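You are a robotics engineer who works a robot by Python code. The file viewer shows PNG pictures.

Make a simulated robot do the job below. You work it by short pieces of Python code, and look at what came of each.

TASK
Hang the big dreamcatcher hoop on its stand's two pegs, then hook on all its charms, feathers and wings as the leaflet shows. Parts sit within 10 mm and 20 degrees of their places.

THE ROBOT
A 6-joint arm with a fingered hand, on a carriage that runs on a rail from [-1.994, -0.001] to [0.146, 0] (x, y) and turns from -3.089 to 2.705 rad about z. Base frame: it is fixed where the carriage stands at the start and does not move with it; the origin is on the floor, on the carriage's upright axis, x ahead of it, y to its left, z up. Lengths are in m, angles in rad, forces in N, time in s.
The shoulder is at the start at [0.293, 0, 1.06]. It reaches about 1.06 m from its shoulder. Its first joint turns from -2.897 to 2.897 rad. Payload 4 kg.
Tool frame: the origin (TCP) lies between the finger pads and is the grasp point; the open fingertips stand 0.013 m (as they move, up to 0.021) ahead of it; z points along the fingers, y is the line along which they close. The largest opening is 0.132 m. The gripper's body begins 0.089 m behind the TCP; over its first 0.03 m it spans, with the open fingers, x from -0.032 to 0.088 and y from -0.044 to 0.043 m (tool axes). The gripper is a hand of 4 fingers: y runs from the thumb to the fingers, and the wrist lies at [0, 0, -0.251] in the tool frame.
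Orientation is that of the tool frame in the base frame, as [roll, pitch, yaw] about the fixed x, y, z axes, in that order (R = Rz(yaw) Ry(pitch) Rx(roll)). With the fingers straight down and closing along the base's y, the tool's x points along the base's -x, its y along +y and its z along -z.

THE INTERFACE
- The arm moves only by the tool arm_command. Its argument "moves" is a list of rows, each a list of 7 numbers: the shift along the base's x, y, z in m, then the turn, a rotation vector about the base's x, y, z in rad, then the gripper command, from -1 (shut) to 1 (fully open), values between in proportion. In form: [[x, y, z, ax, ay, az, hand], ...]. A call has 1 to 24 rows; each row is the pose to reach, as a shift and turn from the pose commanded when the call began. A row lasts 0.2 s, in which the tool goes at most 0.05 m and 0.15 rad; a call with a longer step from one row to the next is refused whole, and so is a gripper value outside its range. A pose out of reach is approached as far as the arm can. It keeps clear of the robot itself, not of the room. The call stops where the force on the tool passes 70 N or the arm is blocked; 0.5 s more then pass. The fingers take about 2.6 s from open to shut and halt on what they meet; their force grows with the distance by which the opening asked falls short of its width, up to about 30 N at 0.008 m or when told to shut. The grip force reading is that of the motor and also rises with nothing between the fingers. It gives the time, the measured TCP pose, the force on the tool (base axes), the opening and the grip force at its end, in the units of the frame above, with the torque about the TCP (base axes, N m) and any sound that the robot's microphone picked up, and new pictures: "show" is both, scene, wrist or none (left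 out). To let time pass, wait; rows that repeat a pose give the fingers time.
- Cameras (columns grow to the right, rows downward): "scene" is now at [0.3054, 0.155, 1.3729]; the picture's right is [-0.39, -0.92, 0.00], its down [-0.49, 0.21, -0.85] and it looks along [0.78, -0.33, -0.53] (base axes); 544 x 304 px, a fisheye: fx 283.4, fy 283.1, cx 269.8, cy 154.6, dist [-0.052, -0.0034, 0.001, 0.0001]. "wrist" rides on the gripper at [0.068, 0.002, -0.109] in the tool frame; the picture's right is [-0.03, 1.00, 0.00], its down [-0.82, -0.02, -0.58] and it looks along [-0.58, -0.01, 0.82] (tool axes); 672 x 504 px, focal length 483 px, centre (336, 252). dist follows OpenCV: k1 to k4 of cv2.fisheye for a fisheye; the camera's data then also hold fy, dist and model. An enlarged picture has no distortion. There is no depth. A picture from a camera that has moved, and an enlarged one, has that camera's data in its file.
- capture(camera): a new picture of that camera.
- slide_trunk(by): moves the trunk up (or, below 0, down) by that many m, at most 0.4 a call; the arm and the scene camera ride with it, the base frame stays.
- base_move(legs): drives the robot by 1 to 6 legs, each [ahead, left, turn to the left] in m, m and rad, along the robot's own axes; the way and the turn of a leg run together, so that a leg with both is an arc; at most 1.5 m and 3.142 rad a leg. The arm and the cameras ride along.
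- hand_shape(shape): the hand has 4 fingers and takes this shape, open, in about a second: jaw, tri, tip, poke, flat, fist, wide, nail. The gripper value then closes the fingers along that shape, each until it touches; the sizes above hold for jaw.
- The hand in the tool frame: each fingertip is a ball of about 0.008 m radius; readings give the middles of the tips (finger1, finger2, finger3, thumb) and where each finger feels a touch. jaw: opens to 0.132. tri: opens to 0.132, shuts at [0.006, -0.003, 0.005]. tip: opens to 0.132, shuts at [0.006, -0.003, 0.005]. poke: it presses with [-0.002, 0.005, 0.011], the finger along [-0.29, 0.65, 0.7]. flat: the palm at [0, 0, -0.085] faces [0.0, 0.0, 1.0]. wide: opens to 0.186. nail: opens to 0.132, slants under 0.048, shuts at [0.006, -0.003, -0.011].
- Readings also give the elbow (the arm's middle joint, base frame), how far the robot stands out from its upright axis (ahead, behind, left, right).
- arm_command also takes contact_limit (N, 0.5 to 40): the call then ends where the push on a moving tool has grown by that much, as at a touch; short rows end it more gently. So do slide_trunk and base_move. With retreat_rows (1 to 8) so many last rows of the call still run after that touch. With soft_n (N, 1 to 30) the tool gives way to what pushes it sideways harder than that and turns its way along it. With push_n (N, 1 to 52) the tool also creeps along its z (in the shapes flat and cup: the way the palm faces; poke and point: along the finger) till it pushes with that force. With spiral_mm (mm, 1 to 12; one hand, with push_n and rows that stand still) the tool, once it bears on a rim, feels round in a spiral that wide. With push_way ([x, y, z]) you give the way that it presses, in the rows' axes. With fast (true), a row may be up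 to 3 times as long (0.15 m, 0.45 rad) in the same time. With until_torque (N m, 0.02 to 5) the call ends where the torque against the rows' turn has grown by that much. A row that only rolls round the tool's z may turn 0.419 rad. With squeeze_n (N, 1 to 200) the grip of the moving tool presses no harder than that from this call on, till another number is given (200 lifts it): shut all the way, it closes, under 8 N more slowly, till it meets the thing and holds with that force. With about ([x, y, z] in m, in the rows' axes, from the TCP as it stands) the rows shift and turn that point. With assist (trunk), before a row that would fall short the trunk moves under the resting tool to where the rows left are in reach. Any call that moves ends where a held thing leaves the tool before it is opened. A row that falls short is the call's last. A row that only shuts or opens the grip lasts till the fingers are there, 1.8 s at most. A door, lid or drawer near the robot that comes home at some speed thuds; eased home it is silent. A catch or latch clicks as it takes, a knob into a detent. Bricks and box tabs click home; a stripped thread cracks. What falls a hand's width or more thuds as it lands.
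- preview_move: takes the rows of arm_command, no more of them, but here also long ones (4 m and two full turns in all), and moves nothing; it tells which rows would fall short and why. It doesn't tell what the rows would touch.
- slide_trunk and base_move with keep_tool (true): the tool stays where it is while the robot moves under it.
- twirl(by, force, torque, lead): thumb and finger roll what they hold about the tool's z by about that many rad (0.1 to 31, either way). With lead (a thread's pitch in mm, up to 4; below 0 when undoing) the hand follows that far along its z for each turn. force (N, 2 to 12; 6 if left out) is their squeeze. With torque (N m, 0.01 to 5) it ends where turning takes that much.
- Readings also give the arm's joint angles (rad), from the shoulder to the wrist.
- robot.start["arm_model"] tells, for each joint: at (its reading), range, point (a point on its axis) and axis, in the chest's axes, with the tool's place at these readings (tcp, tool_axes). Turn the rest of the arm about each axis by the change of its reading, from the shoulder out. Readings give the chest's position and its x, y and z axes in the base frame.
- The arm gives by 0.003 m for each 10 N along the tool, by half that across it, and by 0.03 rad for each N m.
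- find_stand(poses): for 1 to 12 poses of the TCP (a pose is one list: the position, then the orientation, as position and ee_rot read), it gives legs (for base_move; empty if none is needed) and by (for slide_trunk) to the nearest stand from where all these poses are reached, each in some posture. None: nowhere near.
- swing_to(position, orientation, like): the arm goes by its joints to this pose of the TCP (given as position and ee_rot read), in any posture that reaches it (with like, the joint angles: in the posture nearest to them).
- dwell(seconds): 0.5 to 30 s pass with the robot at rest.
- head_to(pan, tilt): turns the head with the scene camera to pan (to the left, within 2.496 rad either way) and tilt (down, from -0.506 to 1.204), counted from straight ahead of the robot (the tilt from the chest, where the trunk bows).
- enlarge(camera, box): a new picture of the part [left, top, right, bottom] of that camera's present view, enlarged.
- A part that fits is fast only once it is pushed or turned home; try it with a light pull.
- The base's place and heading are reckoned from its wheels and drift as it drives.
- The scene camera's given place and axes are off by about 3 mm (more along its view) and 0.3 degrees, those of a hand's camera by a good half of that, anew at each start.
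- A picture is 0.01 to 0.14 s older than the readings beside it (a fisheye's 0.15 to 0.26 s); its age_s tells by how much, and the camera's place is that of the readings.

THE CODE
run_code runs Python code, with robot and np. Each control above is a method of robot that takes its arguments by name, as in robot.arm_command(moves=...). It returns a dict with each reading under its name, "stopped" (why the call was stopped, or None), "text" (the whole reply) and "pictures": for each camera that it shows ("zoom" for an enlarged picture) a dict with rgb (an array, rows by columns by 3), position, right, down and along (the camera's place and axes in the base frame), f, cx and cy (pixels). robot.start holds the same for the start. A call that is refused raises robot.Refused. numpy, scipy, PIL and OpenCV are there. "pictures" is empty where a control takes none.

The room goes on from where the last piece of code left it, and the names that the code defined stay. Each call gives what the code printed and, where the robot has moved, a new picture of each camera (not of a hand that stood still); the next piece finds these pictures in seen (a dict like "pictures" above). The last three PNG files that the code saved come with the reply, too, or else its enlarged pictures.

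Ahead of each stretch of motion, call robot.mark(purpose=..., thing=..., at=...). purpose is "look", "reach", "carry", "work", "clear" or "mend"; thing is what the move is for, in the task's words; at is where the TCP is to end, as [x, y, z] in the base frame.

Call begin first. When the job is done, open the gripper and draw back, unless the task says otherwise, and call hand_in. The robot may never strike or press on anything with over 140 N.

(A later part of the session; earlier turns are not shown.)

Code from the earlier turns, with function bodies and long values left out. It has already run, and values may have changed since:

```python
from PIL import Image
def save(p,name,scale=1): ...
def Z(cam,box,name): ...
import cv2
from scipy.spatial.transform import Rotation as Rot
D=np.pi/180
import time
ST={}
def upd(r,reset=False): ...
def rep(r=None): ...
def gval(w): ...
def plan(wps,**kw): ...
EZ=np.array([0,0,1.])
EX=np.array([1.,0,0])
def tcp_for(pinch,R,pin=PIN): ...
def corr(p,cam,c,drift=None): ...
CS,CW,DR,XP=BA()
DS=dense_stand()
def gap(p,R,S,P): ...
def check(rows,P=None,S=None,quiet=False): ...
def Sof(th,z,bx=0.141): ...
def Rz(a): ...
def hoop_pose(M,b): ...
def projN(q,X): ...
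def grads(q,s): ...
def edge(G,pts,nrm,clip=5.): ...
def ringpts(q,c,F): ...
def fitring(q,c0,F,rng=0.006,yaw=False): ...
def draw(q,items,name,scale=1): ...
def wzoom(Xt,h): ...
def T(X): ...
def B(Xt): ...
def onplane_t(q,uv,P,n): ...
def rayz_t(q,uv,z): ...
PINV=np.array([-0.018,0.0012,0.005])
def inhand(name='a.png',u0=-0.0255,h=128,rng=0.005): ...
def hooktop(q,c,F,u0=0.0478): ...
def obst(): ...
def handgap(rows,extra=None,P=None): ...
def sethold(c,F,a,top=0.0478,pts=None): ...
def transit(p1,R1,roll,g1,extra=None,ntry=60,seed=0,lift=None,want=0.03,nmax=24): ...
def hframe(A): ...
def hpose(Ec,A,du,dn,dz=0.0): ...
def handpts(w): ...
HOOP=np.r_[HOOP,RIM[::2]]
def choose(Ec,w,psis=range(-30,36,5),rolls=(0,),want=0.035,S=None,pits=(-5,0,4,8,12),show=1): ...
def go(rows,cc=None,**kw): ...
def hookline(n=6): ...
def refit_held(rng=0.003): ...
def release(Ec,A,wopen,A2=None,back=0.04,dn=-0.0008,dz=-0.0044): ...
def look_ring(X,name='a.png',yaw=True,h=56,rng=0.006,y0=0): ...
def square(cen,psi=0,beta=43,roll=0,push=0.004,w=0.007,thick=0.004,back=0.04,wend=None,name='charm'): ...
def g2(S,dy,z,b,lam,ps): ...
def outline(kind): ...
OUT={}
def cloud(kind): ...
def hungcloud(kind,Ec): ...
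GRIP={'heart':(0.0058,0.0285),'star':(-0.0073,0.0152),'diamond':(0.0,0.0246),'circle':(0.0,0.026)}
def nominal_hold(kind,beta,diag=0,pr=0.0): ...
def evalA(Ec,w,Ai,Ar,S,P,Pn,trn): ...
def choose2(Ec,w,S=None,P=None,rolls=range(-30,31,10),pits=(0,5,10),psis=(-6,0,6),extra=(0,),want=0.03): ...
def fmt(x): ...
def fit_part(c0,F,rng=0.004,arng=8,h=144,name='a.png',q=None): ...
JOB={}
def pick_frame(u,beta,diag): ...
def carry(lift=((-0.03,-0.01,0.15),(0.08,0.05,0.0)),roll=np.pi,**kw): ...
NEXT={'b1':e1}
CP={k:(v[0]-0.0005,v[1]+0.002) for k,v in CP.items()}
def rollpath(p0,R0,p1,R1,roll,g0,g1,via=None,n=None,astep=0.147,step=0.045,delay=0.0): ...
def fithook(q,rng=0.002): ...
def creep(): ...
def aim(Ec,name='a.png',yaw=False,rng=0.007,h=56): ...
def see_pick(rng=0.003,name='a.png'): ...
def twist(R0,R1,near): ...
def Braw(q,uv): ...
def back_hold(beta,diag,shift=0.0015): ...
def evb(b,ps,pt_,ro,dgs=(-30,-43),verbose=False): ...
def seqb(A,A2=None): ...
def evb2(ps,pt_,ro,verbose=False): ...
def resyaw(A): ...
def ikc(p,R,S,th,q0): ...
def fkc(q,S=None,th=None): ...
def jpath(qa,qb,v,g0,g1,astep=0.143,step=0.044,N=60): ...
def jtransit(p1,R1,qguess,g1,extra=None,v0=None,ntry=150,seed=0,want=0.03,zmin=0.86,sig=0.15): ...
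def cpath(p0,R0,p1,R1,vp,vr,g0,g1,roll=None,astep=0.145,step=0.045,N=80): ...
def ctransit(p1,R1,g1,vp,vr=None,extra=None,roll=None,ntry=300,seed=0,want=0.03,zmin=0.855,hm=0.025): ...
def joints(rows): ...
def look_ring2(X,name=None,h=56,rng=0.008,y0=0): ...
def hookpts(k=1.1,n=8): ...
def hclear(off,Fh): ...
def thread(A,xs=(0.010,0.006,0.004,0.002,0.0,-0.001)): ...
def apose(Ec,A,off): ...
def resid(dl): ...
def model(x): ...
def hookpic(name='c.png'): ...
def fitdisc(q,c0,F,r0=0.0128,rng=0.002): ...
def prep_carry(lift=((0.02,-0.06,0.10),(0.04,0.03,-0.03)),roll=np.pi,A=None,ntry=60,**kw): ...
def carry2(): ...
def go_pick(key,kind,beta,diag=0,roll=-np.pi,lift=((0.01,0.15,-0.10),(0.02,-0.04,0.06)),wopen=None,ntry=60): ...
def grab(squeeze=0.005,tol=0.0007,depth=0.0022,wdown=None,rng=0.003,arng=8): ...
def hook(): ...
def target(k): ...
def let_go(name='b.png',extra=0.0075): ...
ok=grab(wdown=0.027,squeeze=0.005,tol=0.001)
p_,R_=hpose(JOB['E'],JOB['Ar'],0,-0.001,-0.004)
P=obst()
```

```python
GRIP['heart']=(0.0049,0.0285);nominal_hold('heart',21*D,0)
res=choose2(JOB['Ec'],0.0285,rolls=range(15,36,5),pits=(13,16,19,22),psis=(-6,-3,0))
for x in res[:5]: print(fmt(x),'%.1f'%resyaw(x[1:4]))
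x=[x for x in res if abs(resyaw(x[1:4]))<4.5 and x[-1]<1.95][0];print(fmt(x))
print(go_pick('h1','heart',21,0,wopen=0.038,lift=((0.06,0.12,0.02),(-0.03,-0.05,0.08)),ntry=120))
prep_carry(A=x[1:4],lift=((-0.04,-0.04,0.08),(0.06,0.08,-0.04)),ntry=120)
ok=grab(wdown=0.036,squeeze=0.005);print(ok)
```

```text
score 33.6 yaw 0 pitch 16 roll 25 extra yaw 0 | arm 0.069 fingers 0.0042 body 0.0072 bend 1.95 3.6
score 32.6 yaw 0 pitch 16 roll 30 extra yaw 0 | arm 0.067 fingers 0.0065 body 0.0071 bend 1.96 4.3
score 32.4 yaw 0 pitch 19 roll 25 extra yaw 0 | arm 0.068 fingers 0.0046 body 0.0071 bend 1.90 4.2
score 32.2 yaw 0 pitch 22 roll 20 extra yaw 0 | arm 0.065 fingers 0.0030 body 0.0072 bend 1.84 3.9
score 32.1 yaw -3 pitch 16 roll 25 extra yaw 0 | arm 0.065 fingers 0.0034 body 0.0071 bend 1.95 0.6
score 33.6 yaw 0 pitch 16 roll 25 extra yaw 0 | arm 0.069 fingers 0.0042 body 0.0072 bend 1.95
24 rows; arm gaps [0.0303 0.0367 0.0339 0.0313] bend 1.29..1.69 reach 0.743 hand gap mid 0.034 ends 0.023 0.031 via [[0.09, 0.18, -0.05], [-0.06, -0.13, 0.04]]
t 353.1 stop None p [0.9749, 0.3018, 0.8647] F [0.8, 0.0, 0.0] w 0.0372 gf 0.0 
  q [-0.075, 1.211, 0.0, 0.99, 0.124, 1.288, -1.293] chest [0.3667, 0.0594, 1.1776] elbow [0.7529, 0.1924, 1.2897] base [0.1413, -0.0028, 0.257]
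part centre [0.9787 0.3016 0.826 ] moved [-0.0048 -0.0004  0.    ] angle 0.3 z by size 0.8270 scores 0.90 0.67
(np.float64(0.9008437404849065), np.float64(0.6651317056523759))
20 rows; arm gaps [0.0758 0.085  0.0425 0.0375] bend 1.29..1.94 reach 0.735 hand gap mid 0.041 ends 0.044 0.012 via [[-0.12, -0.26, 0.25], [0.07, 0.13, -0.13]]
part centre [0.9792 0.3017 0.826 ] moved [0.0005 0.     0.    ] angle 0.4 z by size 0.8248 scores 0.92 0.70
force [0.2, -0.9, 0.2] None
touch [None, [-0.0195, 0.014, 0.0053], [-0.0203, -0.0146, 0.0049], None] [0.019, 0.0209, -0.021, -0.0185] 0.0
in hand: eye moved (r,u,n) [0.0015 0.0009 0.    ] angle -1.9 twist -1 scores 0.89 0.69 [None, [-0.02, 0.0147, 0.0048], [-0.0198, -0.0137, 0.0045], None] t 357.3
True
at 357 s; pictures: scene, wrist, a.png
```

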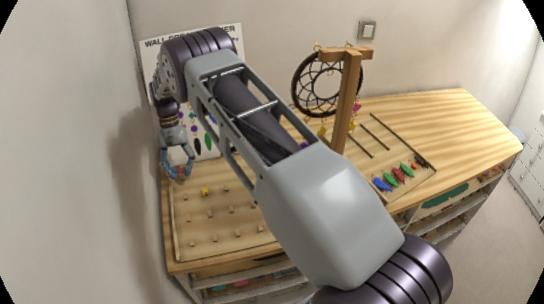

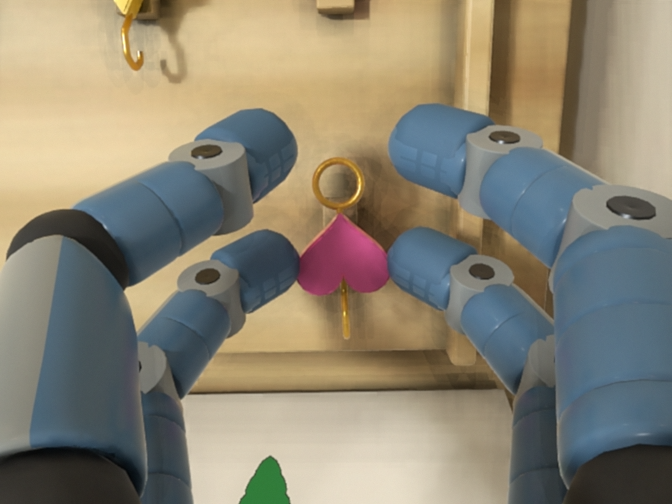

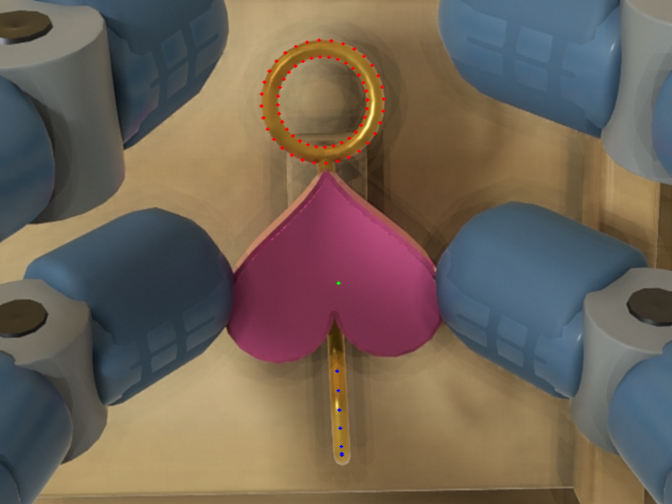

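```python
JOB['Ai']=JOB['Ar']=np.array([-1,18,25])*D
carry2();print(hook())
```

```text
t 361.9 stop None p [0.8292, 0.0304, 1.1194] F [0.4, -0.4, 0.3] w 0.0222 gf 0.0 
  q [0.356, 0.789, 0.0, 1.374, 0.072, 1.901, 1.161] chest [0.3667, 0.0594, 1.1776] elbow [0.6936, 0.0265, 1.4487] base [0.1413, -0.0028, 0.257]
[None, [-0.0201, 0.0135, 0.0046], [-0.0204, -0.0134, 0.0043], None]
hook shift -0.2 1.0 0.0 eye [0.7946 0.017  1.1461] vs exp [ 0.0026  0.     -0.0009] scores 0.91 1.27 | apex-eye (r,u,n) [-0.002   0.0004  0.0149]
hook shift 0.1 0.0 0.1 eye [0.7927 0.0161 1.1463] vs exp [-0.0019 -0.0009  0.0002] scores 0.93 1.25 | apex-eye (r,u,n) [-0.0003  0.0001  0.0109]
hook shift 0.0 -0.1 -0.6 eye [0.7924 0.0157 1.1462] vs exp [-0.0003 -0.0004 -0.0001] scores 0.85 1.26 | apex-eye (r,u,n) [-0.     -0.0012 -0.0029]
True
at 365 s; pictures: scene, wrist, b.png, c.png
```

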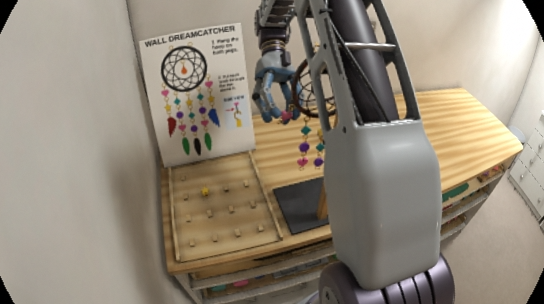

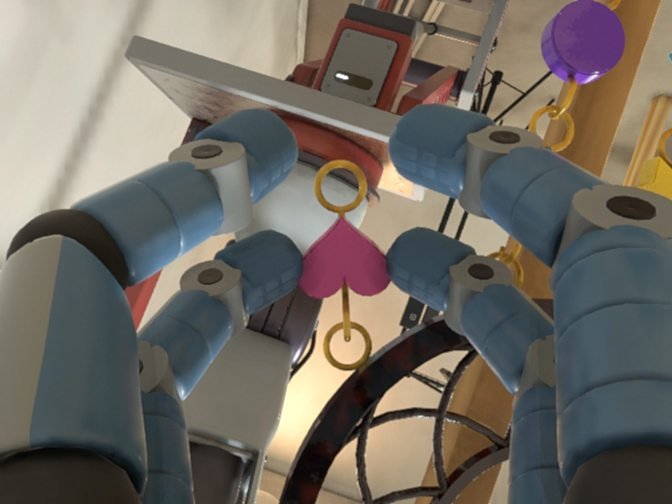

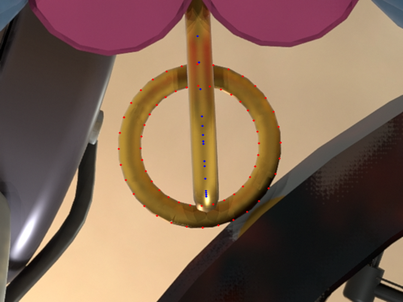

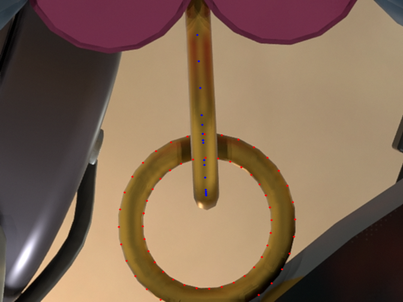

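```python
P=obst();best=None
for ro in (10,13,16,19,22,25):
    A2=np.array([-1,16,ro])*D;p_,R_=hpose(JOB['E'],A2,0,-0.0013,-0.004);h_=handgap([(p_,R_,gval(0.037))])[0];g_=gap(p_,R_,ST['S'],P);gb=gap(p_+[0.035,0,0],R_,ST['S'],P);print(ro,'%.4f'%h_,g_[:5],gb[4])
    if best is None and h_>0.003: best=A2
JOB['Ar']=best;print(best/D)
print(let_go(extra=0.0085))
target('b5');print(JOB['Ec'])
for b in (30,34,38):
    R=pick_frame(EX,b*D,0);p=tcp_for(np.array([*CP['s1'],0.824])+EX*GRIP['star'][0],R,PINV);print(b,'pick',gap(p,R,ST['S'],P))
    nominal_hold('star',b*D,0);res=choose2(JOB['Ec'],0.0152,rolls=range(-30,31,5),pits=(0,5,10),psis=(-5,0,5));print(b,fmt(res[0]) if res else None)
```

```text
10 -0.0008 [0.0955 0.1108 0.073  0.0707 1.8487] 1.9274297216255176
13 0.0007 [0.0949 0.1102 0.072  0.0707 1.852 ] 1.9307327361821047
16 0.0023 [0.0941 0.1095 0.071  0.0707 1.8561] 1.9348077881603651
19 0.0040 [0.0934 0.1087 0.07   0.0707 1.8609] 1.9396446638826104
22 0.0056 [0.0925 0.1079 0.0689 0.0707 1.8665] 1.945231301779695
25 0.0071 [0.0916 0.1069 0.0679 0.0707 1.8729] 1.9515538639635457
[-1. 16. 19.]
hook shift 0.0 0.2 -0.1 eye [0.7916 0.0156 1.147 ] vs exp [-0.0008 -0.0001  0.0008] scores 0.72 1.27 | apex-eye (r,u,n) [-0.0012 -0.0039 -0.0018]
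t 368.3 stop None p [0.8463, 0.0305, 1.1104] F [0.5, 0.3, -0.3] w 0.0357 gf 0.0 
  q [0.342, 0.855, 0.0, 1.281, 0.049, 1.948, 1.262] chest [0.3667, 0.0594, 1.1776] elbow [0.7125, 0.0314, 1.4246] base [0.1413, -0.0028, 0.257]
ring [0.7924 0.0153 1.0949] vs [ 0.0004 -0.0003 -0.0011] yaw 1 score 0.98
view yaw 5
True
[0.792  0.0156 1.096 ]
30 pick [0.1163 0.1096 0.0845 0.0795 1.1729 0.6726]
30 score 41.2 yaw 0 pitch 5 roll 5 extra yaw 0 | arm 0.043 fingers 0.0027 body 0.0101 bend 1.84
34 pick [0.1122 0.1045 0.0668 0.0618 1.2759 0.6892]
34 score 42.2 yaw 0 pitch 0 roll 10 extra yaw 0 | arm 0.039 fingers 0.0027 body 0.0100 bend 1.85
38 pick [0.1048 0.0964 0.0495 0.0445 1.3795 0.7054]
38 score 42.0 yaw 0 pitch 0 roll 15 extra yaw 0 | arm 0.042 fingers 0.0035 body 0.0100 bend 1.80
at 368 s; pictures: scene, wrist, c.png, b.png
```

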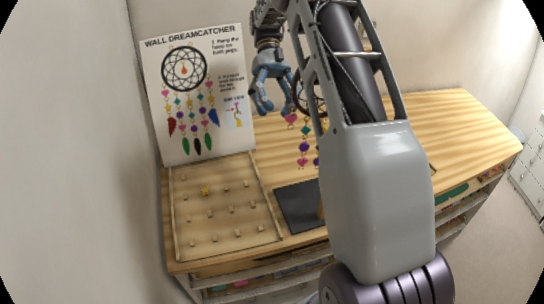

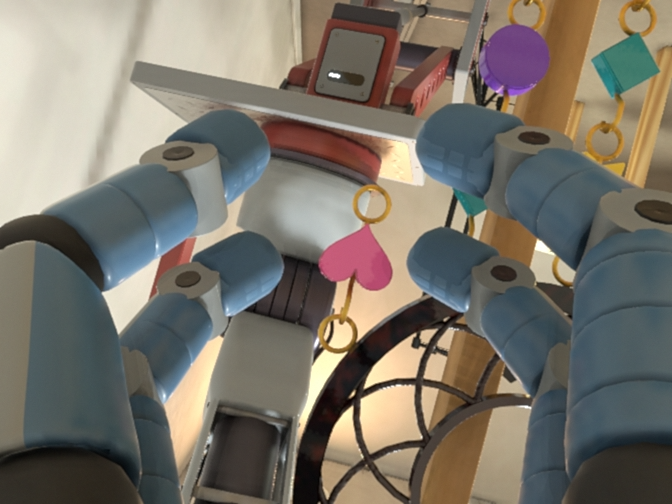

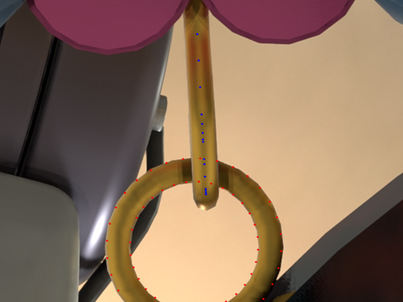

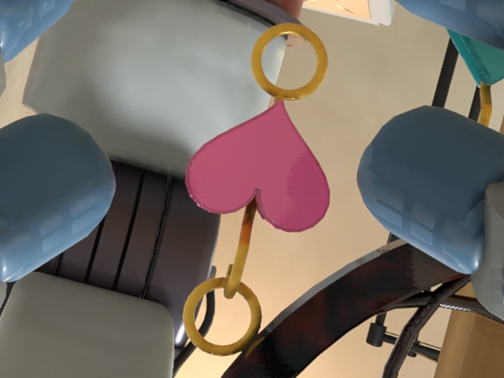

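```python
GRIP['star']=(-0.008,0.0152);CP['s1']=(0.8965,0.2375)
print(go_pick('s1','star',33,0,wopen=0.031,lift=((0.04,0.10,-0.08),(0.0,-0.04,0.06)),ntry=80))
SR0=robot.capture(camera='scene')['pictures']['scene'];ZR0=Z('scene',[362,135,442,215],'b.png')
prep_carry(A=(0,5,10),lift=((-0.02,-0.04,0.08),(0.06,0.06,-0.04)),ntry=80)
ok=grab(wdown=0.027,squeeze=0.005,tol=0.001);print(ok)
```

```text
21 rows; arm gaps [0.0472 0.0508 0.0637 0.0646] bend 1.27..1.91 reach 0.686 hand gap mid 0.060 ends 0.029 0.052 via [[0.03, 0.14, -0.19], [-0.01, -0.05, 0.08]]
t 373.0 stop None p [0.8759, 0.2384, 0.8686] F [0.5, 0.1, 0.1] w 0.0308 gf 0.0 
  q [-0.012, 1.087, 0.0, 1.346, 0.15, 1.264, -1.389] chest [0.3666, 0.0595, 1.1776] elbow [0.7441, 0.1635, 1.3385] base [0.1413, -0.0028, 0.257]
part centre [0.8974 0.2373 0.826 ] moved [ 0.0009 -0.0002  0.    ] angle 0.5 z by size 0.8279 scores 0.86 0.60
(np.float64(0.8567786260632804), np.float64(0.5970952335986008))
21 rows; arm gaps [0.0348 0.0363 0.0509 0.0565] bend 1.28..1.78 reach 0.690 hand gap mid 0.042 ends 0.047 0.012 via [[-0.04, -0.13, 0.1], [0.1, 0.14, -0.13]]
part centre [0.8961 0.2372 0.826 ] moved [-0.0012 -0.0002  0.    ] angle 0.3 z by size 0.8263 scores 0.94 0.68
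part centre [0.8957 0.2366 0.826 ] moved [-0.0004 -0.0006  0.    ] angle 0.4 z by size 0.8271 scores 0.93 0.67
force [0.4, -0.9, 0.7] None
touch [None, [-0.0187, 0.009, 0.0048], [-0.0178, -0.0077, 0.0048], None] [0.0061, 0.0141, -0.0137, -0.0097] 4.7
in hand: eye moved (r,u,n) [-0.0002  0.0003 -0.0003] angle 0.2 twist 0 scores 0.85 0.66 [None, [-0.0179, 0.0083, 0.0052], [-0.0186, -0.008, 0.0054], None] t 377.3
True
at 377 s; pictures: scene, wrist, b.png, a.png
```

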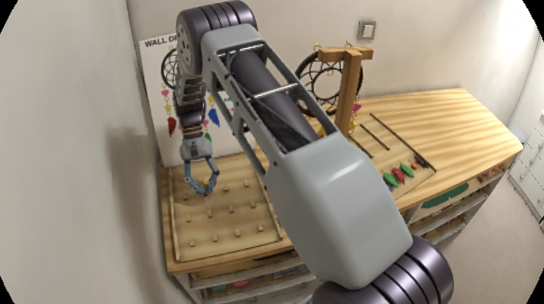

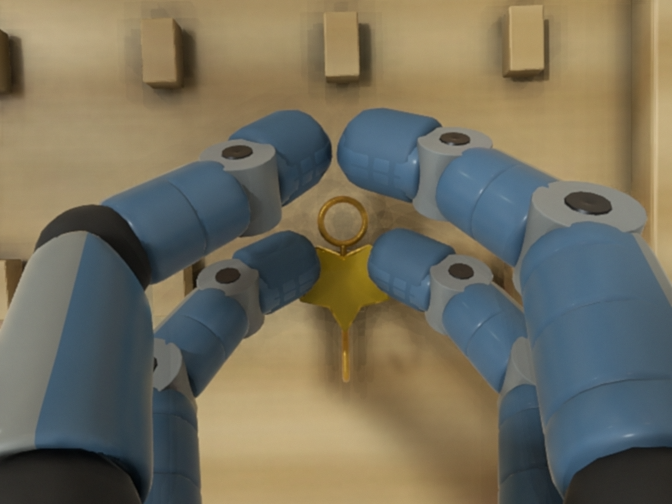

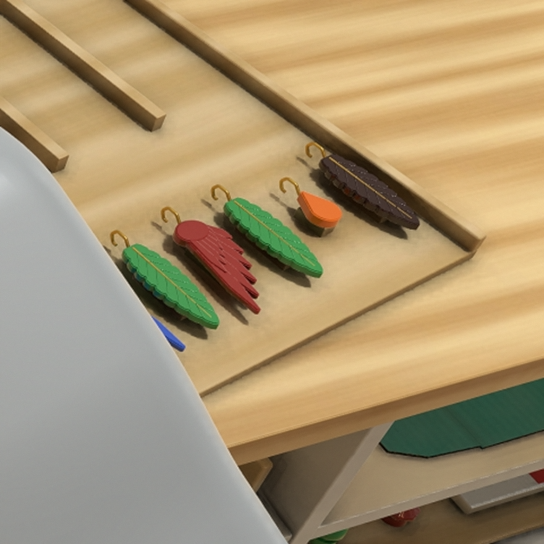

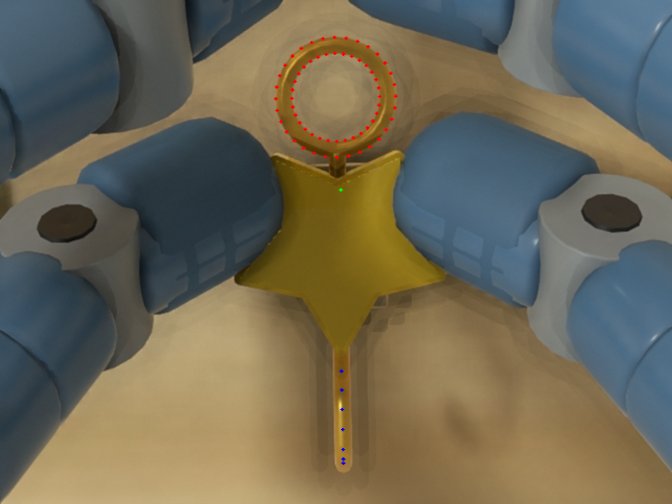

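```python
carry2();print(hook())
```

```text
t 382.0 stop None p [0.8262, 0.026, 1.0532] F [-0.7, 1.1, 0.2] w 0.0123 gf 5.5 
  q [0.346, 0.871, 0.0, 1.415, 0.028, 1.782, 1.379] chest [0.3667, 0.0594, 1.1776] elbow [0.7165, 0.0295, 1.4179] base [0.1413, -0.0028, 0.257]
[None, [-0.0181, 0.0078, 0.0048], [-0.0181, -0.0081, 0.0041], None]
hook shift 0.2 0.0 -0.3 eye [0.792  0.0156 1.0951] vs exp [-0.      0.0001 -0.0009] scores 0.89 1.19 | apex-eye (r,u,n) [-0.      0.0024  0.0181]
hook shift -0.1 -0.0 -0.4 eye [0.7916 0.0148 1.0943] vs exp [-0.0003 -0.0008 -0.0007] scores 0.91 1.23 | apex-eye (r,u,n) [0.0007 0.0031 0.0091]
hook shift -0.0 -0.0 -0.5 eye [0.7916 0.016  1.0939] vs exp [-0.      0.0012 -0.0004] scores 0.85 1.29 | apex-eye (r,u,n) [-0.0014 -0.0012 -0.002 ]
True
at 385 s; pictures: scene, wrist, b.png, c.png
```

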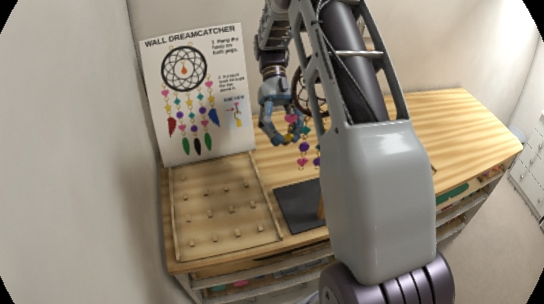

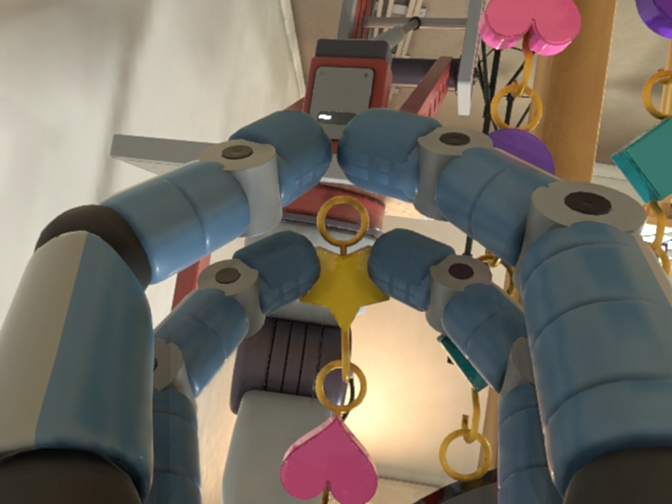

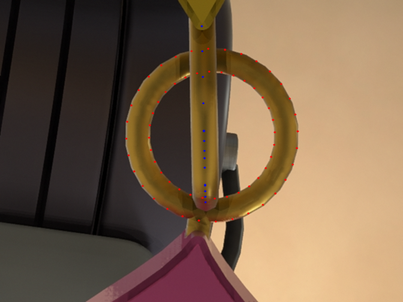

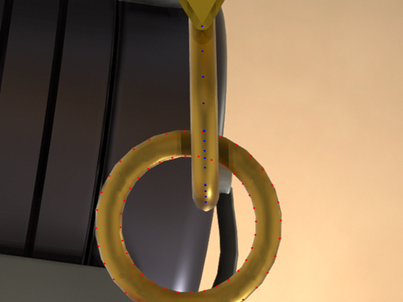

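```python
p_,R_=hpose(JOB['E'],JOB['Ar'],0,-0.001,-0.004);print(handgap([(p_,R_,gval(0.026))]))
print(let_go(extra=0.010));print(NEXT)
s=robot.capture(camera='scene')['pictures']['scene'];Z('scene',[135,20,260,170],'a.png')
```

```text
[0.0007]
hook shift 0.0 0.0 -0.6 eye [0.7903 0.0163 1.0939] vs exp [-0.0013  0.0003 -0.    ] scores 0.69 1.29 | apex-eye (r,u,n) [-0.001  -0.0038  0.    ]
t 387.7 stop None p [0.8418, 0.0282, 1.0432] F [0.4, 0.6, 0.5] w 0.0256 gf 0.0 
  q [0.34, 0.92, 0.0, 1.339, 0.03, 1.81, 1.379] chest [0.3667, 0.0594, 1.1776] elbow [0.7275, 0.0276, 1.3986] base [0.1413, -0.0028, 0.257]
ring [0.7914 0.0165 1.0436] vs [-0.0006  0.0002  0.0007] yaw 2 score 0.97
view yaw 2
True
{'b1': array([ 0.792 , -0.15  ,  1.0443]), 'b4': array([ 0.792 , -0.023 ,  0.9538]), 'b3': array([ 0.792 , -0.0669,  0.9435]), 'b2': array([ 0.792 , -0.1113,  0.9546]), 'b5': array([0.792 , 0.0163, 1.0429])}
at 388 s; pictures: scene, wrist, c.png, b.png, a.png
```

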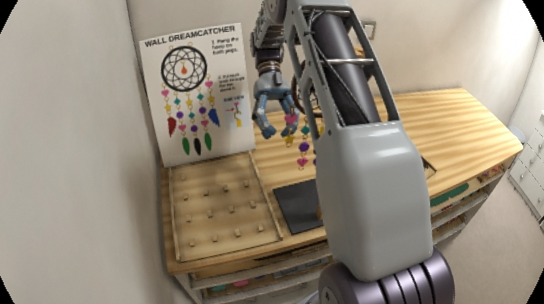

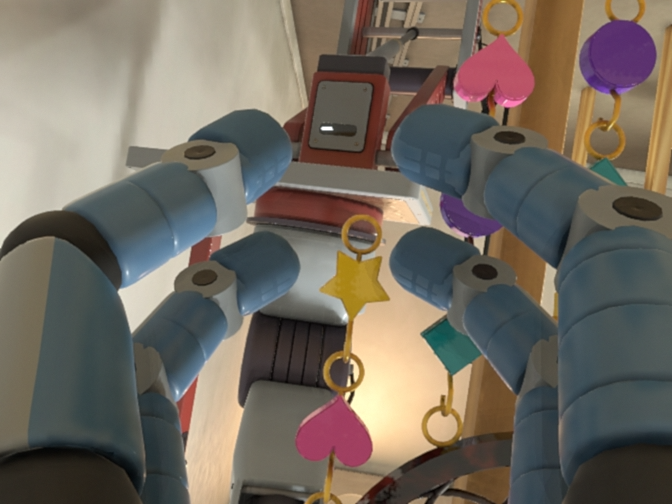

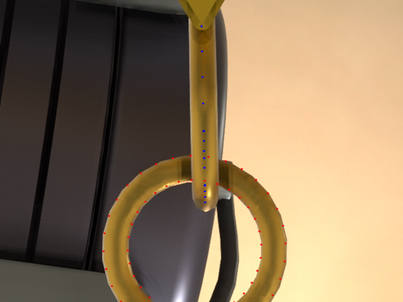

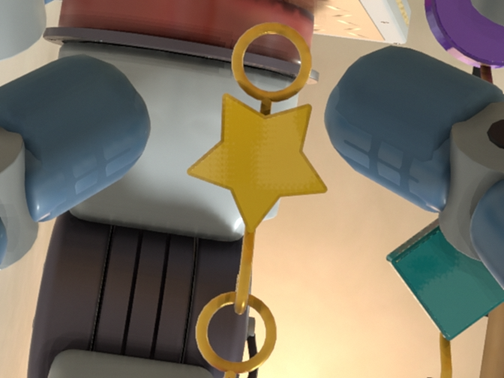

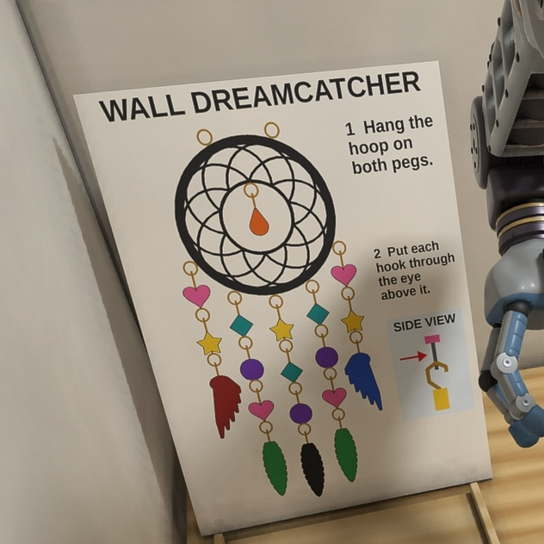

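```python
print(CS,CW,DR)
def rectify(p,x0,x1,y0,y1,z,ppm=3,name='a.png',grid=0.02):
    """top view, +x up, +y left"""
    xs=np.arange(x1,x0,-0.001/ppm);ys=np.arange(y1,y0,-0.001/ppm);X,Y=np.meshgrid(xs,ys,indexing='ij');Pq=np.c_[X.ravel(),Y.ravel(),np.full(X.size,z)]
    uv=projN(p,Pq)[0].reshape(*X.shape,2).astype(np.float32)-0.5;im=cv2.remap(np.asarray(p['rgb']).astype('uint8'),uv[...,0],uv[...,1],cv2.INTER_CUBIC)
    if name:
        o=im.copy()
        for x in np.arange(np.ceil(x0/grid)*grid,x1,grid): i=int((x1-x)*1000*ppm);cv2.line(o,(0,i),(12,i),(0,0,255));cv2.putText(o,'%.2f'%x,(14,i+4),0,0.4,(0,0,255))
        for y in np.arange(np.ceil(y0/grid)*grid,y1,grid): j=int((y1-y)*1000*ppm);cv2.line(o,(j,0),(j,12),(0,0,255));cv2.putText(o,'%.2f'%y,(j-18,24),0,0.4,(0,0,255))
        Image.fromarray(o).save(name)
    return im
zr=corr(ZR0,0,CS)
rectify(zr,0.66,0.88,-0.62,-0.24,0.827,ppm=2.5)
for nm in ('z1','z2','z3','z4','z5','z6','z7','z8','z9','zs','zb','zc','zw','zt','zf','zh','za','zs1','zq'):
    v=globals().get(nm)
    if isinstance(v,dict) and 'rgb' in v:
        uv=projN(v,[[0.76,-0.31,0.826]])[0][0]
        if 0<uv[0]<v['rgb'].shape[1] and 0<uv[1]<v['rgb'].shape[0]: print(nm,uv,v['f'],v['position'])
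```

```text
[ 0.0007 -0.0004 -0.0004 -0.0013 -0.0018  0.0017] [-0.0007  0.0016 -0.0017 -0.0021 -0.0027 -0.0009] [[-0.0004  0.0008 -0.0005]]
zf [510.5663 238.2156] 1411.1 [ 0.5286 -0.1794  1.3272]
zs1 [356.4473 537.416 ] 2029.4 [0.1003 0.1572 1.5951]
at 388 s; pictures: a.png
```

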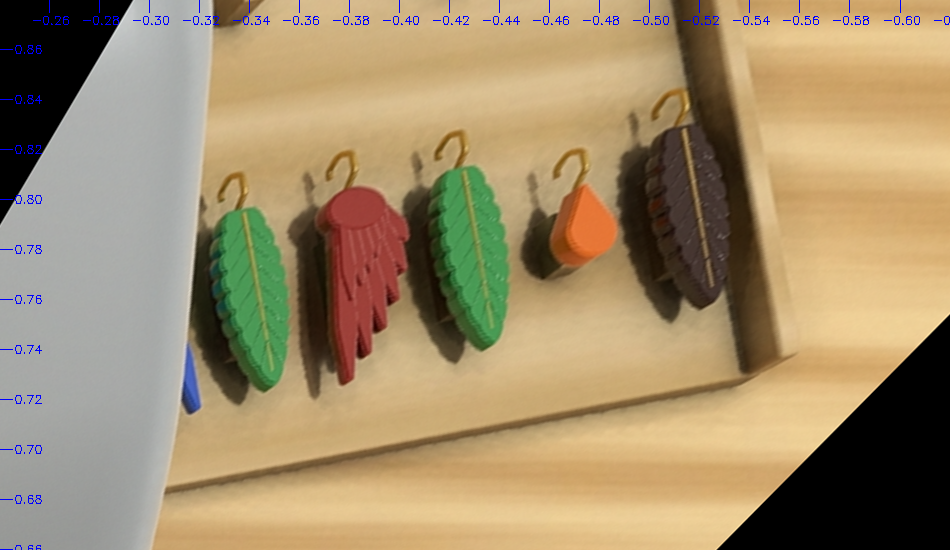

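```python
fw=[(0,7),(5,9.5),(10,11),(20,13),(30,13.7),(40,13.3),(50,11.7),(60,9),(68,6),(74,2)]
OUT['feather']=[(w_,12.5-s) for s,w_ in fw]+[(-w_,12.5-s) for s,w_ in fw[::-1]]
wg=[(0,0),(8,2),(13,9),(18,14),(18,24),(14,38),(8,50),(1,60),(-7,70),(-15,77),(-17,72),(-14,45),(-11,20),(-12,9),(-8,2)]
OUT['red']=[(r_,12.5-s) for r_,s in wg];OUT['blue']=[(-r_,12.5-s) for r_,s in wg[::-1]]
OUT['drop']=[(0,12.5),(5,3),(10,-6),(11,-11),(8,-17),(0,-20),(-8,-17),(-11,-11),(-10,-6),(-5,3)]
GRIP['feather']=(-0.012,0.027);GRIP['red']=GRIP['blue']=(-0.006,0.029);GRIP['drop']=(-0.009,0.022)
YT=10.2*D;UT=np.array([np.cos(YT),np.sin(YT),0]);RT=np.cross(UT,EZ)
TOP={k:np.array([0.8135,-0.4245,0.824])+RT*0.0448*i for k,i in (('blue',-3),('g1',-2),('red',-1),('g2',0),('drop',1),('black',2))};print(TOP)
KIND={'blue':'blue','g1':'feather','red':'red','g2':'feather','drop':'drop','black':'feather'}
P=obst();Pa=P[(P[:,0]<1.2)&(P[:,1]<0.385)]
for th in (0.257,0.15,0.05,-0.05,-0.15,-0.3,-0.45):
    o=[]
    for k in TOP:
        R=pick_frame(UT,48*D,0);p=tcp_for(TOP[k]+UT*(GRIP[KIND[k]][0]-0.0125),R,PINV);g_=gap(p,R,Sof(th,1.178),Pa);o.append('%s %.3f/%.2f'%(k,g_[:4].min(),g_[5]))
    print(th,o)
```

```text
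{'blue': array([ 0.7897, -0.2922,  0.824 ]), 'g1': array([ 0.7976, -0.3363,  0.824 ]), 'red': array([ 0.8056, -0.3804,  0.824 ]), 'g2': array([ 0.8135, -0.4245,  0.824 ]), 'drop': array([ 0.8214, -0.4686,  0.824 ]), 'black': array([ 0.8294, -0.5127,  0.824 ])}
0.257 ['blue -0.030/0.69', 'g1 -0.009/0.71', 'red 0.000/0.74', 'g2 0.032/0.77', 'drop -1.000/9.00', 'black -1.000/9.00']
0.15 ['blue -0.018/0.67', 'g1 0.000/0.69', 'red 0.008/0.73', 'g2 0.032/0.75', 'drop 0.049/0.79', 'black -1.000/9.00']
0.05 ['blue -0.006/0.66', 'g1 0.000/0.68', 'red 0.016/0.71', 'g2 0.039/0.74', 'drop 0.061/0.77', 'black -1.000/9.00']
-0.05 ['blue 0.000/0.65', 'g1 0.009/0.67', 'red 0.026/0.70', 'g2 0.048/0.73', 'drop 0.071/0.76', 'black 0.082/0.79']
-0.15 ['blue 0.000/0.64', 'g1 0.019/0.66', 'red 0.038/0.69', 'g2 0.059/0.72', 'drop 0.080/0.75', 'black 0.094/0.78']
-0.3 ['blue 0.010/0.64', 'g1 0.034/0.65', 'red 0.054/0.68', 'g2 0.076/0.71', 'drop 0.094/0.74', 'black 0.113/0.76']
-0.45 ['blue 0.024/0.64', 'g1 0.049/0.66', 'red 0.069/0.68', 'g2 0.092/0.70', 'drop 0.110/0.73', 'black 0.129/0.76']
at 388 s; pictures: none, as the robot has not moved
```

```python
NEXT['in']=np.array([0.792,-0.0655,1.219]);t0=time.time()
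Pst=np.concatenate([DS,HOOP[::3]]);
def armbest(k,kind,S,betas=(45,55),rolls=range(-30,31,10),pits=(0,10,20),psis=(-8,0,8)):
    best=(-1,)
    for b in betas:
        nominal_hold(kind,b*D)
        for ro in rolls:
            for pt_ in pits:
                for ps in psis:
                    A=np.array([ps,pt_,ro])*D;g_=np.array([gap(*hpose(NEXT[k],A,du,dn,dz),S,Pst) for du,dn,dz in ((0.003,0.02,0),(0,-0.001,-0.004))])
                    if g_[:,4].max()>1.96 or g_[:,5].max()>0.785: continue
                    m=g_[:,:4].min();sc=min(m,0.035)-1e-4*(abs(ro)+abs(ps)*2+pt_*0.5)
                    if sc>best[0]: best=(sc,round(m*1e3),b,ps,pt_,ro)
    return best[1:]
for k,kind in (('b4','feather'),('b3','feather'),('b2','feather'),('b5','blue'),('b1','red'),('in','drop')):
    print(k)
    for th in (0.257,0.1,-0.05,-0.3,-0.55):
        print('  ',th,[armbest(k,kind,Sof(th,zc),betas=(45,55) if k!='in' else (30,40)) for zc in (1.178,1.24)])
print(time.time()-t0)
```

```text
b4
   0.257 [(37, 55, 0, 0, -30), (38, 55, 8, 0, -30)]
   0.1 [(39, 55, 8, 0, -30), (35, 55, 8, 0, -30)]
   -0.05 [(31, 55, 8, 0, -30), (30, 55, 8, 0, -30)]
   -0.3 [(21, 55, 8, 10, -30), (20, 55, 8, 10, -30)]
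   -0.55 [(1, 55, 8, 10, -30), (6, 55, 8, 10, -30)]
b3
   0.257 [(20, 55, 8, 0, -30), (11, 55, 8, 0, -30)]
   0.1 [(20, 55, 8, 0, -30), (10, 55, 8, 0, -30)]
   -0.05 [(14, 55, 8, 0, -30), (6, 55, 8, 0, -30)]
   -0.3 [(0, 55, 0, 0, 0), (-4, 55, 8, 10, -30)]
   -0.55 [(1, 55, -8, 0, 30), (-7, 55, -8, 10, 30)]
b2
   0.257 [(-3, 45, 0, 10, 0), (1, 55, -8, 20, 30)]
   0.1 [(10, 45, -8, 20, 30), (6, 55, -8, 20, 30)]
   -0.05 [(18, 55, -8, 10, 30), (13, 55, -8, 10, 30)]
   -0.3 [(25, 55, -8, 10, 30), (20, 55, -8, 10, 30)]
   -0.55 [(26, 55, -8, 0, 30), (21, 55, -8, 10, 30)]
b5
   0.257 [(43, 45, 0, 0, 0), (37, 45, 0, 0, 0)]
   0.1 [(41, 45, 0, 0, 0), (35, 45, 0, 0, 0)]
   -0.05 [(37, 45, 0, 0, 0), (35, 55, 0, 0, 0)]
   -0.3 [(38, 55, 0, 0, -10), (40, 55, 0, 0, -10)]
   -0.55 [(36, 55, 0, 10, -20), (35, 55, 0, 0, -20)]
b1
   0.257 [(39, 55, 0, 10, 30), (37, 55, 0, 10, 20)]
   0.1 [(37, 55, 0, 0, 20), (37, 55, 0, 0, 20)]
   -0.05 [(45, 55, 0, 0, 20), (35, 45, 0, 20, 10)]
   -0.3 [(35, 45, 0, 0, 10), (38, 55, 0, 0, 10)]
   -0.55 [(43, 55, 0, 0, 10), (39, 55, 0, 0, 10)]
in
   0.257 [(53, 40, 0, 10, 0), (53, 40, 0, 10, 0)]
   0.1 [(63, 40, 0, 0, 0), (63, 40, 0, 0, 0)]
   -0.05 [(63, 40, 0, 0, 0), (63, 40, 0, 0, 0)]
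   -0.3 [(53, 40, 0, 10, 0), (63, 40, 0, 0, 0)]
   -0.55 [(53, 40, 0, 10, 0), (53, 40, 0, 10, 0)]
11.836077213287354
at 388 s; pictures: none, as the robot has not moved
```

```python
P=obst();BAX=np.array([0.1413,-0.0028,0])
def sweep(p,R,g,S,dth,extra=None,n=30):
    o=[]
    for a in np.linspace(0,dth,n):
        Q_=Rz(a);p_=BAX+Q_@(p-BAX);o.append([*gap(p_,Q_@R,BAX+Q_@(S-BAX),P)[:4],handgap([(p_,Q_@R,g)],extra)[0]])
    return np.array(o).min(0),p_
for d_ in ([0,0,0],[0.025,0,0.03],[0.03,0,0.06],[0.02,0,0.09]):
    print(d_,sweep(ST['cp']+d_,ST['cR'],gval(0.04),ST['S'],-0.77),gap(ST['cp']+d_,ST['cR'],ST['S'],P)[4])
for th in (-0.45,-0.52,-0.58):
    for b in (42,48,54):
        R=pick_frame(UT,b*D,0);p=tcp_for(TOP['blue']+UT*(-0.02),R,PINV)
        print(th,b,'pick',gap(p,R,Sof(th,1.178),P)[:4],gap(p+[0,0,0.03],R,Sof(th,1.178),P)[:4].min().round(3),'hang',armbest('b5','blue',Sof(th,1.178),betas=(b,),rolls=range(-20,21,5),pits=(0,5,10,15),psis=(-5,0,5)))
```

```text
[0, 0, 0] (array([0.0295, 0.057 , 0.029 , 0.079 , 0.0037]), array([ 0.6627, -0.4697,  1.0446])) 1.7975736999920495
[0.025, 0, 0.03] (array([0.0237, 0.0509, 0.0362, 0.0756, 0.0269]), array([ 0.6807, -0.4871,  1.0746])) 1.9080782105256333
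[0.03, 0, 0.06] (array([0.0317, 0.0593, 0.0491, 0.079 , 0.0322]), array([ 0.6842, -0.4905,  1.1046])) 1.9713173436481624
[0.02, 0, 0.09] (array([0.0514, 0.0797, 0.0684, 0.0986, 0.0214]), array([ 0.6771, -0.4836,  1.1346])) 1.9988939276843027
-0.45 42 pick [0.0402 0.0303 0.0474 0.1131] 0.037 hang (36, 42, 0, 15, -20)
-0.45 48 pick [0.0348 0.0248 0.0385 0.1249] 0.025 hang (36, 48, 0, 5, -20)
-0.45 54 pick [0.0302 0.0202 0.0282 0.1304] 0.02 hang (36, 54, 0, 5, -15)
-0.52 42 pick [0.0463 0.0363 0.0503 0.1131] 0.041 hang (38, 42, 5, 15, -20)
-0.52 48 pick [0.0412 0.0312 0.0407 0.1249] 0.031 hang (37, 48, 0, 15, -20)
-0.52 54 pick [0.0368 0.0268 0.0308 0.1304] 0.027 hang (37, 54, 0, 5, -20)
-0.58 42 pick [0.0514 0.0414 0.0514 0.1131] 0.044 hang (33, 42, 5, 15, -20)
-0.58 48 pick [0.0465 0.0365 0.0422 0.1249] 0.037 hang (36, 48, 5, 10, -20)
-0.58 54 pick [0.0423 0.0309 0.0325 0.1304] 0.032 hang (36, 54, 0, 10, -20)
at 388 s; pictures: none, as the robot has not moved
```

```python
p1=ST['cp']+[0.035,0,0.06];R1=Rot.from_rotvec([0,-0.2,0]).as_matrix()@ST['cR'];print(R1[:,2],ST['cR'][:,2])
sw=sweep(p1,R1,gval(0.04),ST['S'],-0.777);print(sw)
rows=plan([(ST['cp']+[0.02,0,0.012],Rot.from_rotvec([0,-0.05,0]).as_matrix()@ST['cR'],gval(0.03)),(p1,R1,gval(0.04))],step=0.025);cc=check(rows,P);print(handgap(rows));assert sw[0].min()>0.022
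robot.mark(purpose='reach',thing='blue wing',at=list(map(float,TOP['blue']+[-0.01,0,0.02])))
go(rows,cc)
r=robot.base_move(legs=[[0,0,-0.777]]);upd(r,True);rep();print(r['text'][:400]);TH=r['robot x, y, heading'][2]
```

```text
[-0.6524  0.0953 -0.7519] [-0.7887  0.0953 -0.6073]
(array([0.0695, 0.098 , 0.0781, 0.0996, 0.0352]), array([ 0.6844, -0.4978,  1.1046]))
4 rows; gaps upper/elbow/fore/hand [0.0496 0.0592 0.0501 0.0852] bend 1.77..1.81 reach 0.688
[0.0403 0.0444 0.0492 0.0535]
t 391.4 stop None p [0.6987, -0.478, 1.1052] F [-0.4, -0.7, 0.3] w 0.0401 gf 0.1 
  q [0.34, 0.791, 0.0, 1.304, 0.044, 1.768, 1.367] chest [0.3452, -0.1094, 1.177] elbow [0.5698, -0.3489, 1.4454] base [0.1408, 0.0015, -0.491]
t: 391.4
position: [0.6987, -0.478, 1.1052]
ee_rot: [-2.919, 0.694, -0.552]
contact_force: [-0.4, -0.7, 0.3]
moment: [-0.01, -0.05, 0.01]
width: 0.0401
gripper_force: 0.1
shape: jaw
fingertips: [[0.0184, 0.0282, 0.005], [-0.0181, 0.0286, 0.006], [-0.018, -0.0279, 0.0042], [0.0181, -0.0275, 0.0054]]
joint angles: [0.34, 0.791, 0.0, 1.304, 0.044, 1.768, 1.367]
elbow: [0.5698, -0.3489, 1.4454]
trunk
at 391 s; pictures: scene, wrist
```

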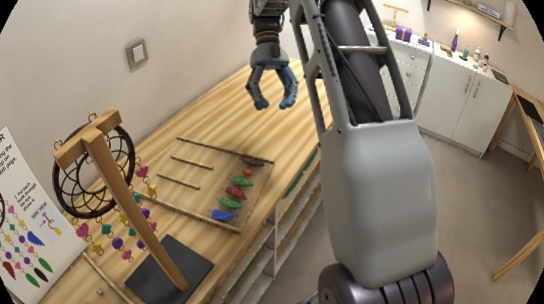

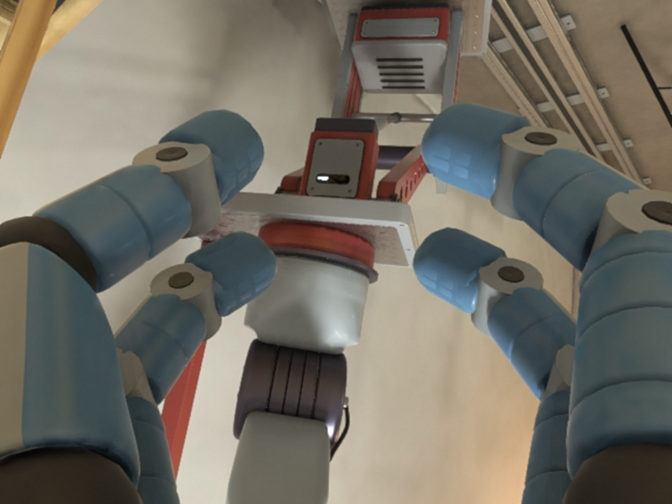

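```python
SR1=robot.capture(camera='scene')['pictures']['scene']
ZR1=Z('scene',[198,152,274,228],'a.png');ZS1=Z('scene',[48,105,200,275],'b.png')
print(ZR1['position'],ZR1['f'])
rectify(corr(ZR1,0,CS),0.68,0.87,-0.58,-0.24,0.827,ppm=3,name='c.png');
```

```text
[0.4158 0.0195 1.4742] 1924.4
at 391 s; pictures: a.png, b.png, c.png
```

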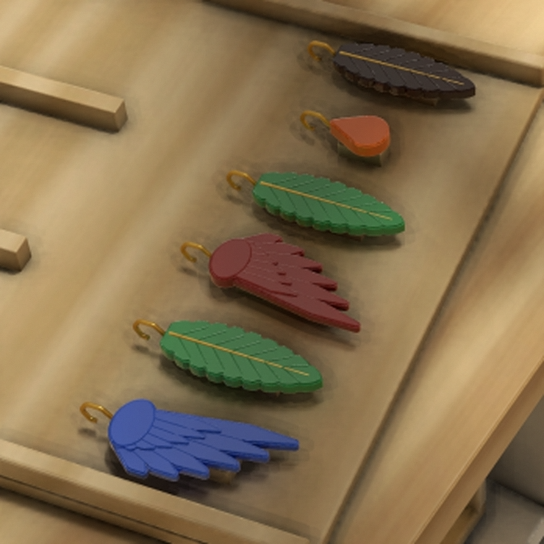

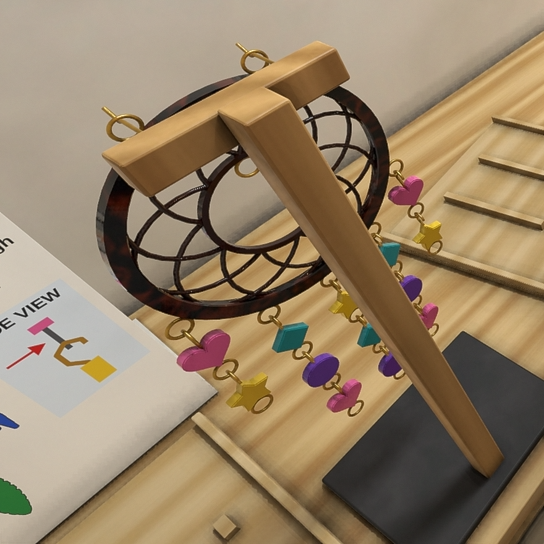

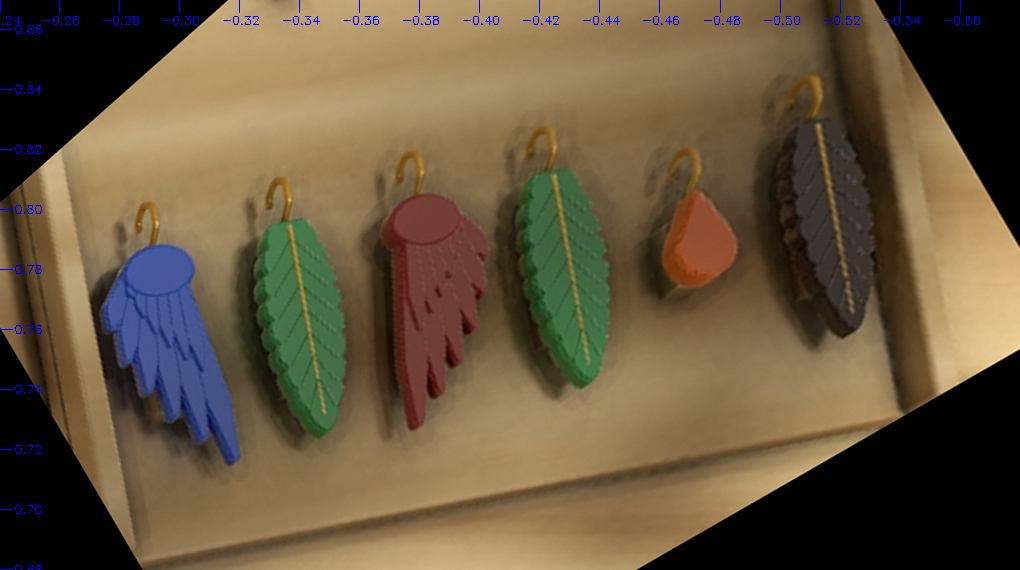

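```python
def ZZ(box,name,scale=2):
    z=robot.enlarge(camera='scene',box=box)['pictures']['zoom'];save(z,name,scale);return corr(z,0,CS)
za_=ZZ([234,150,280,184],'a.png');zb_=ZZ([200,200,246,238],'b.png');zc_2=ZZ([180,160,226,196],'c.png');print(za_['f'],za_['rgb'].shape,zb_['f'],zb_['rgb'].shape,zc_2['rgb'].shape)
```

```text
2029.4 (544, 544, 3) 2029.4 (544, 544, 3) (544, 544, 3)
at 391 s; pictures: a.png, b.png, c.png
```

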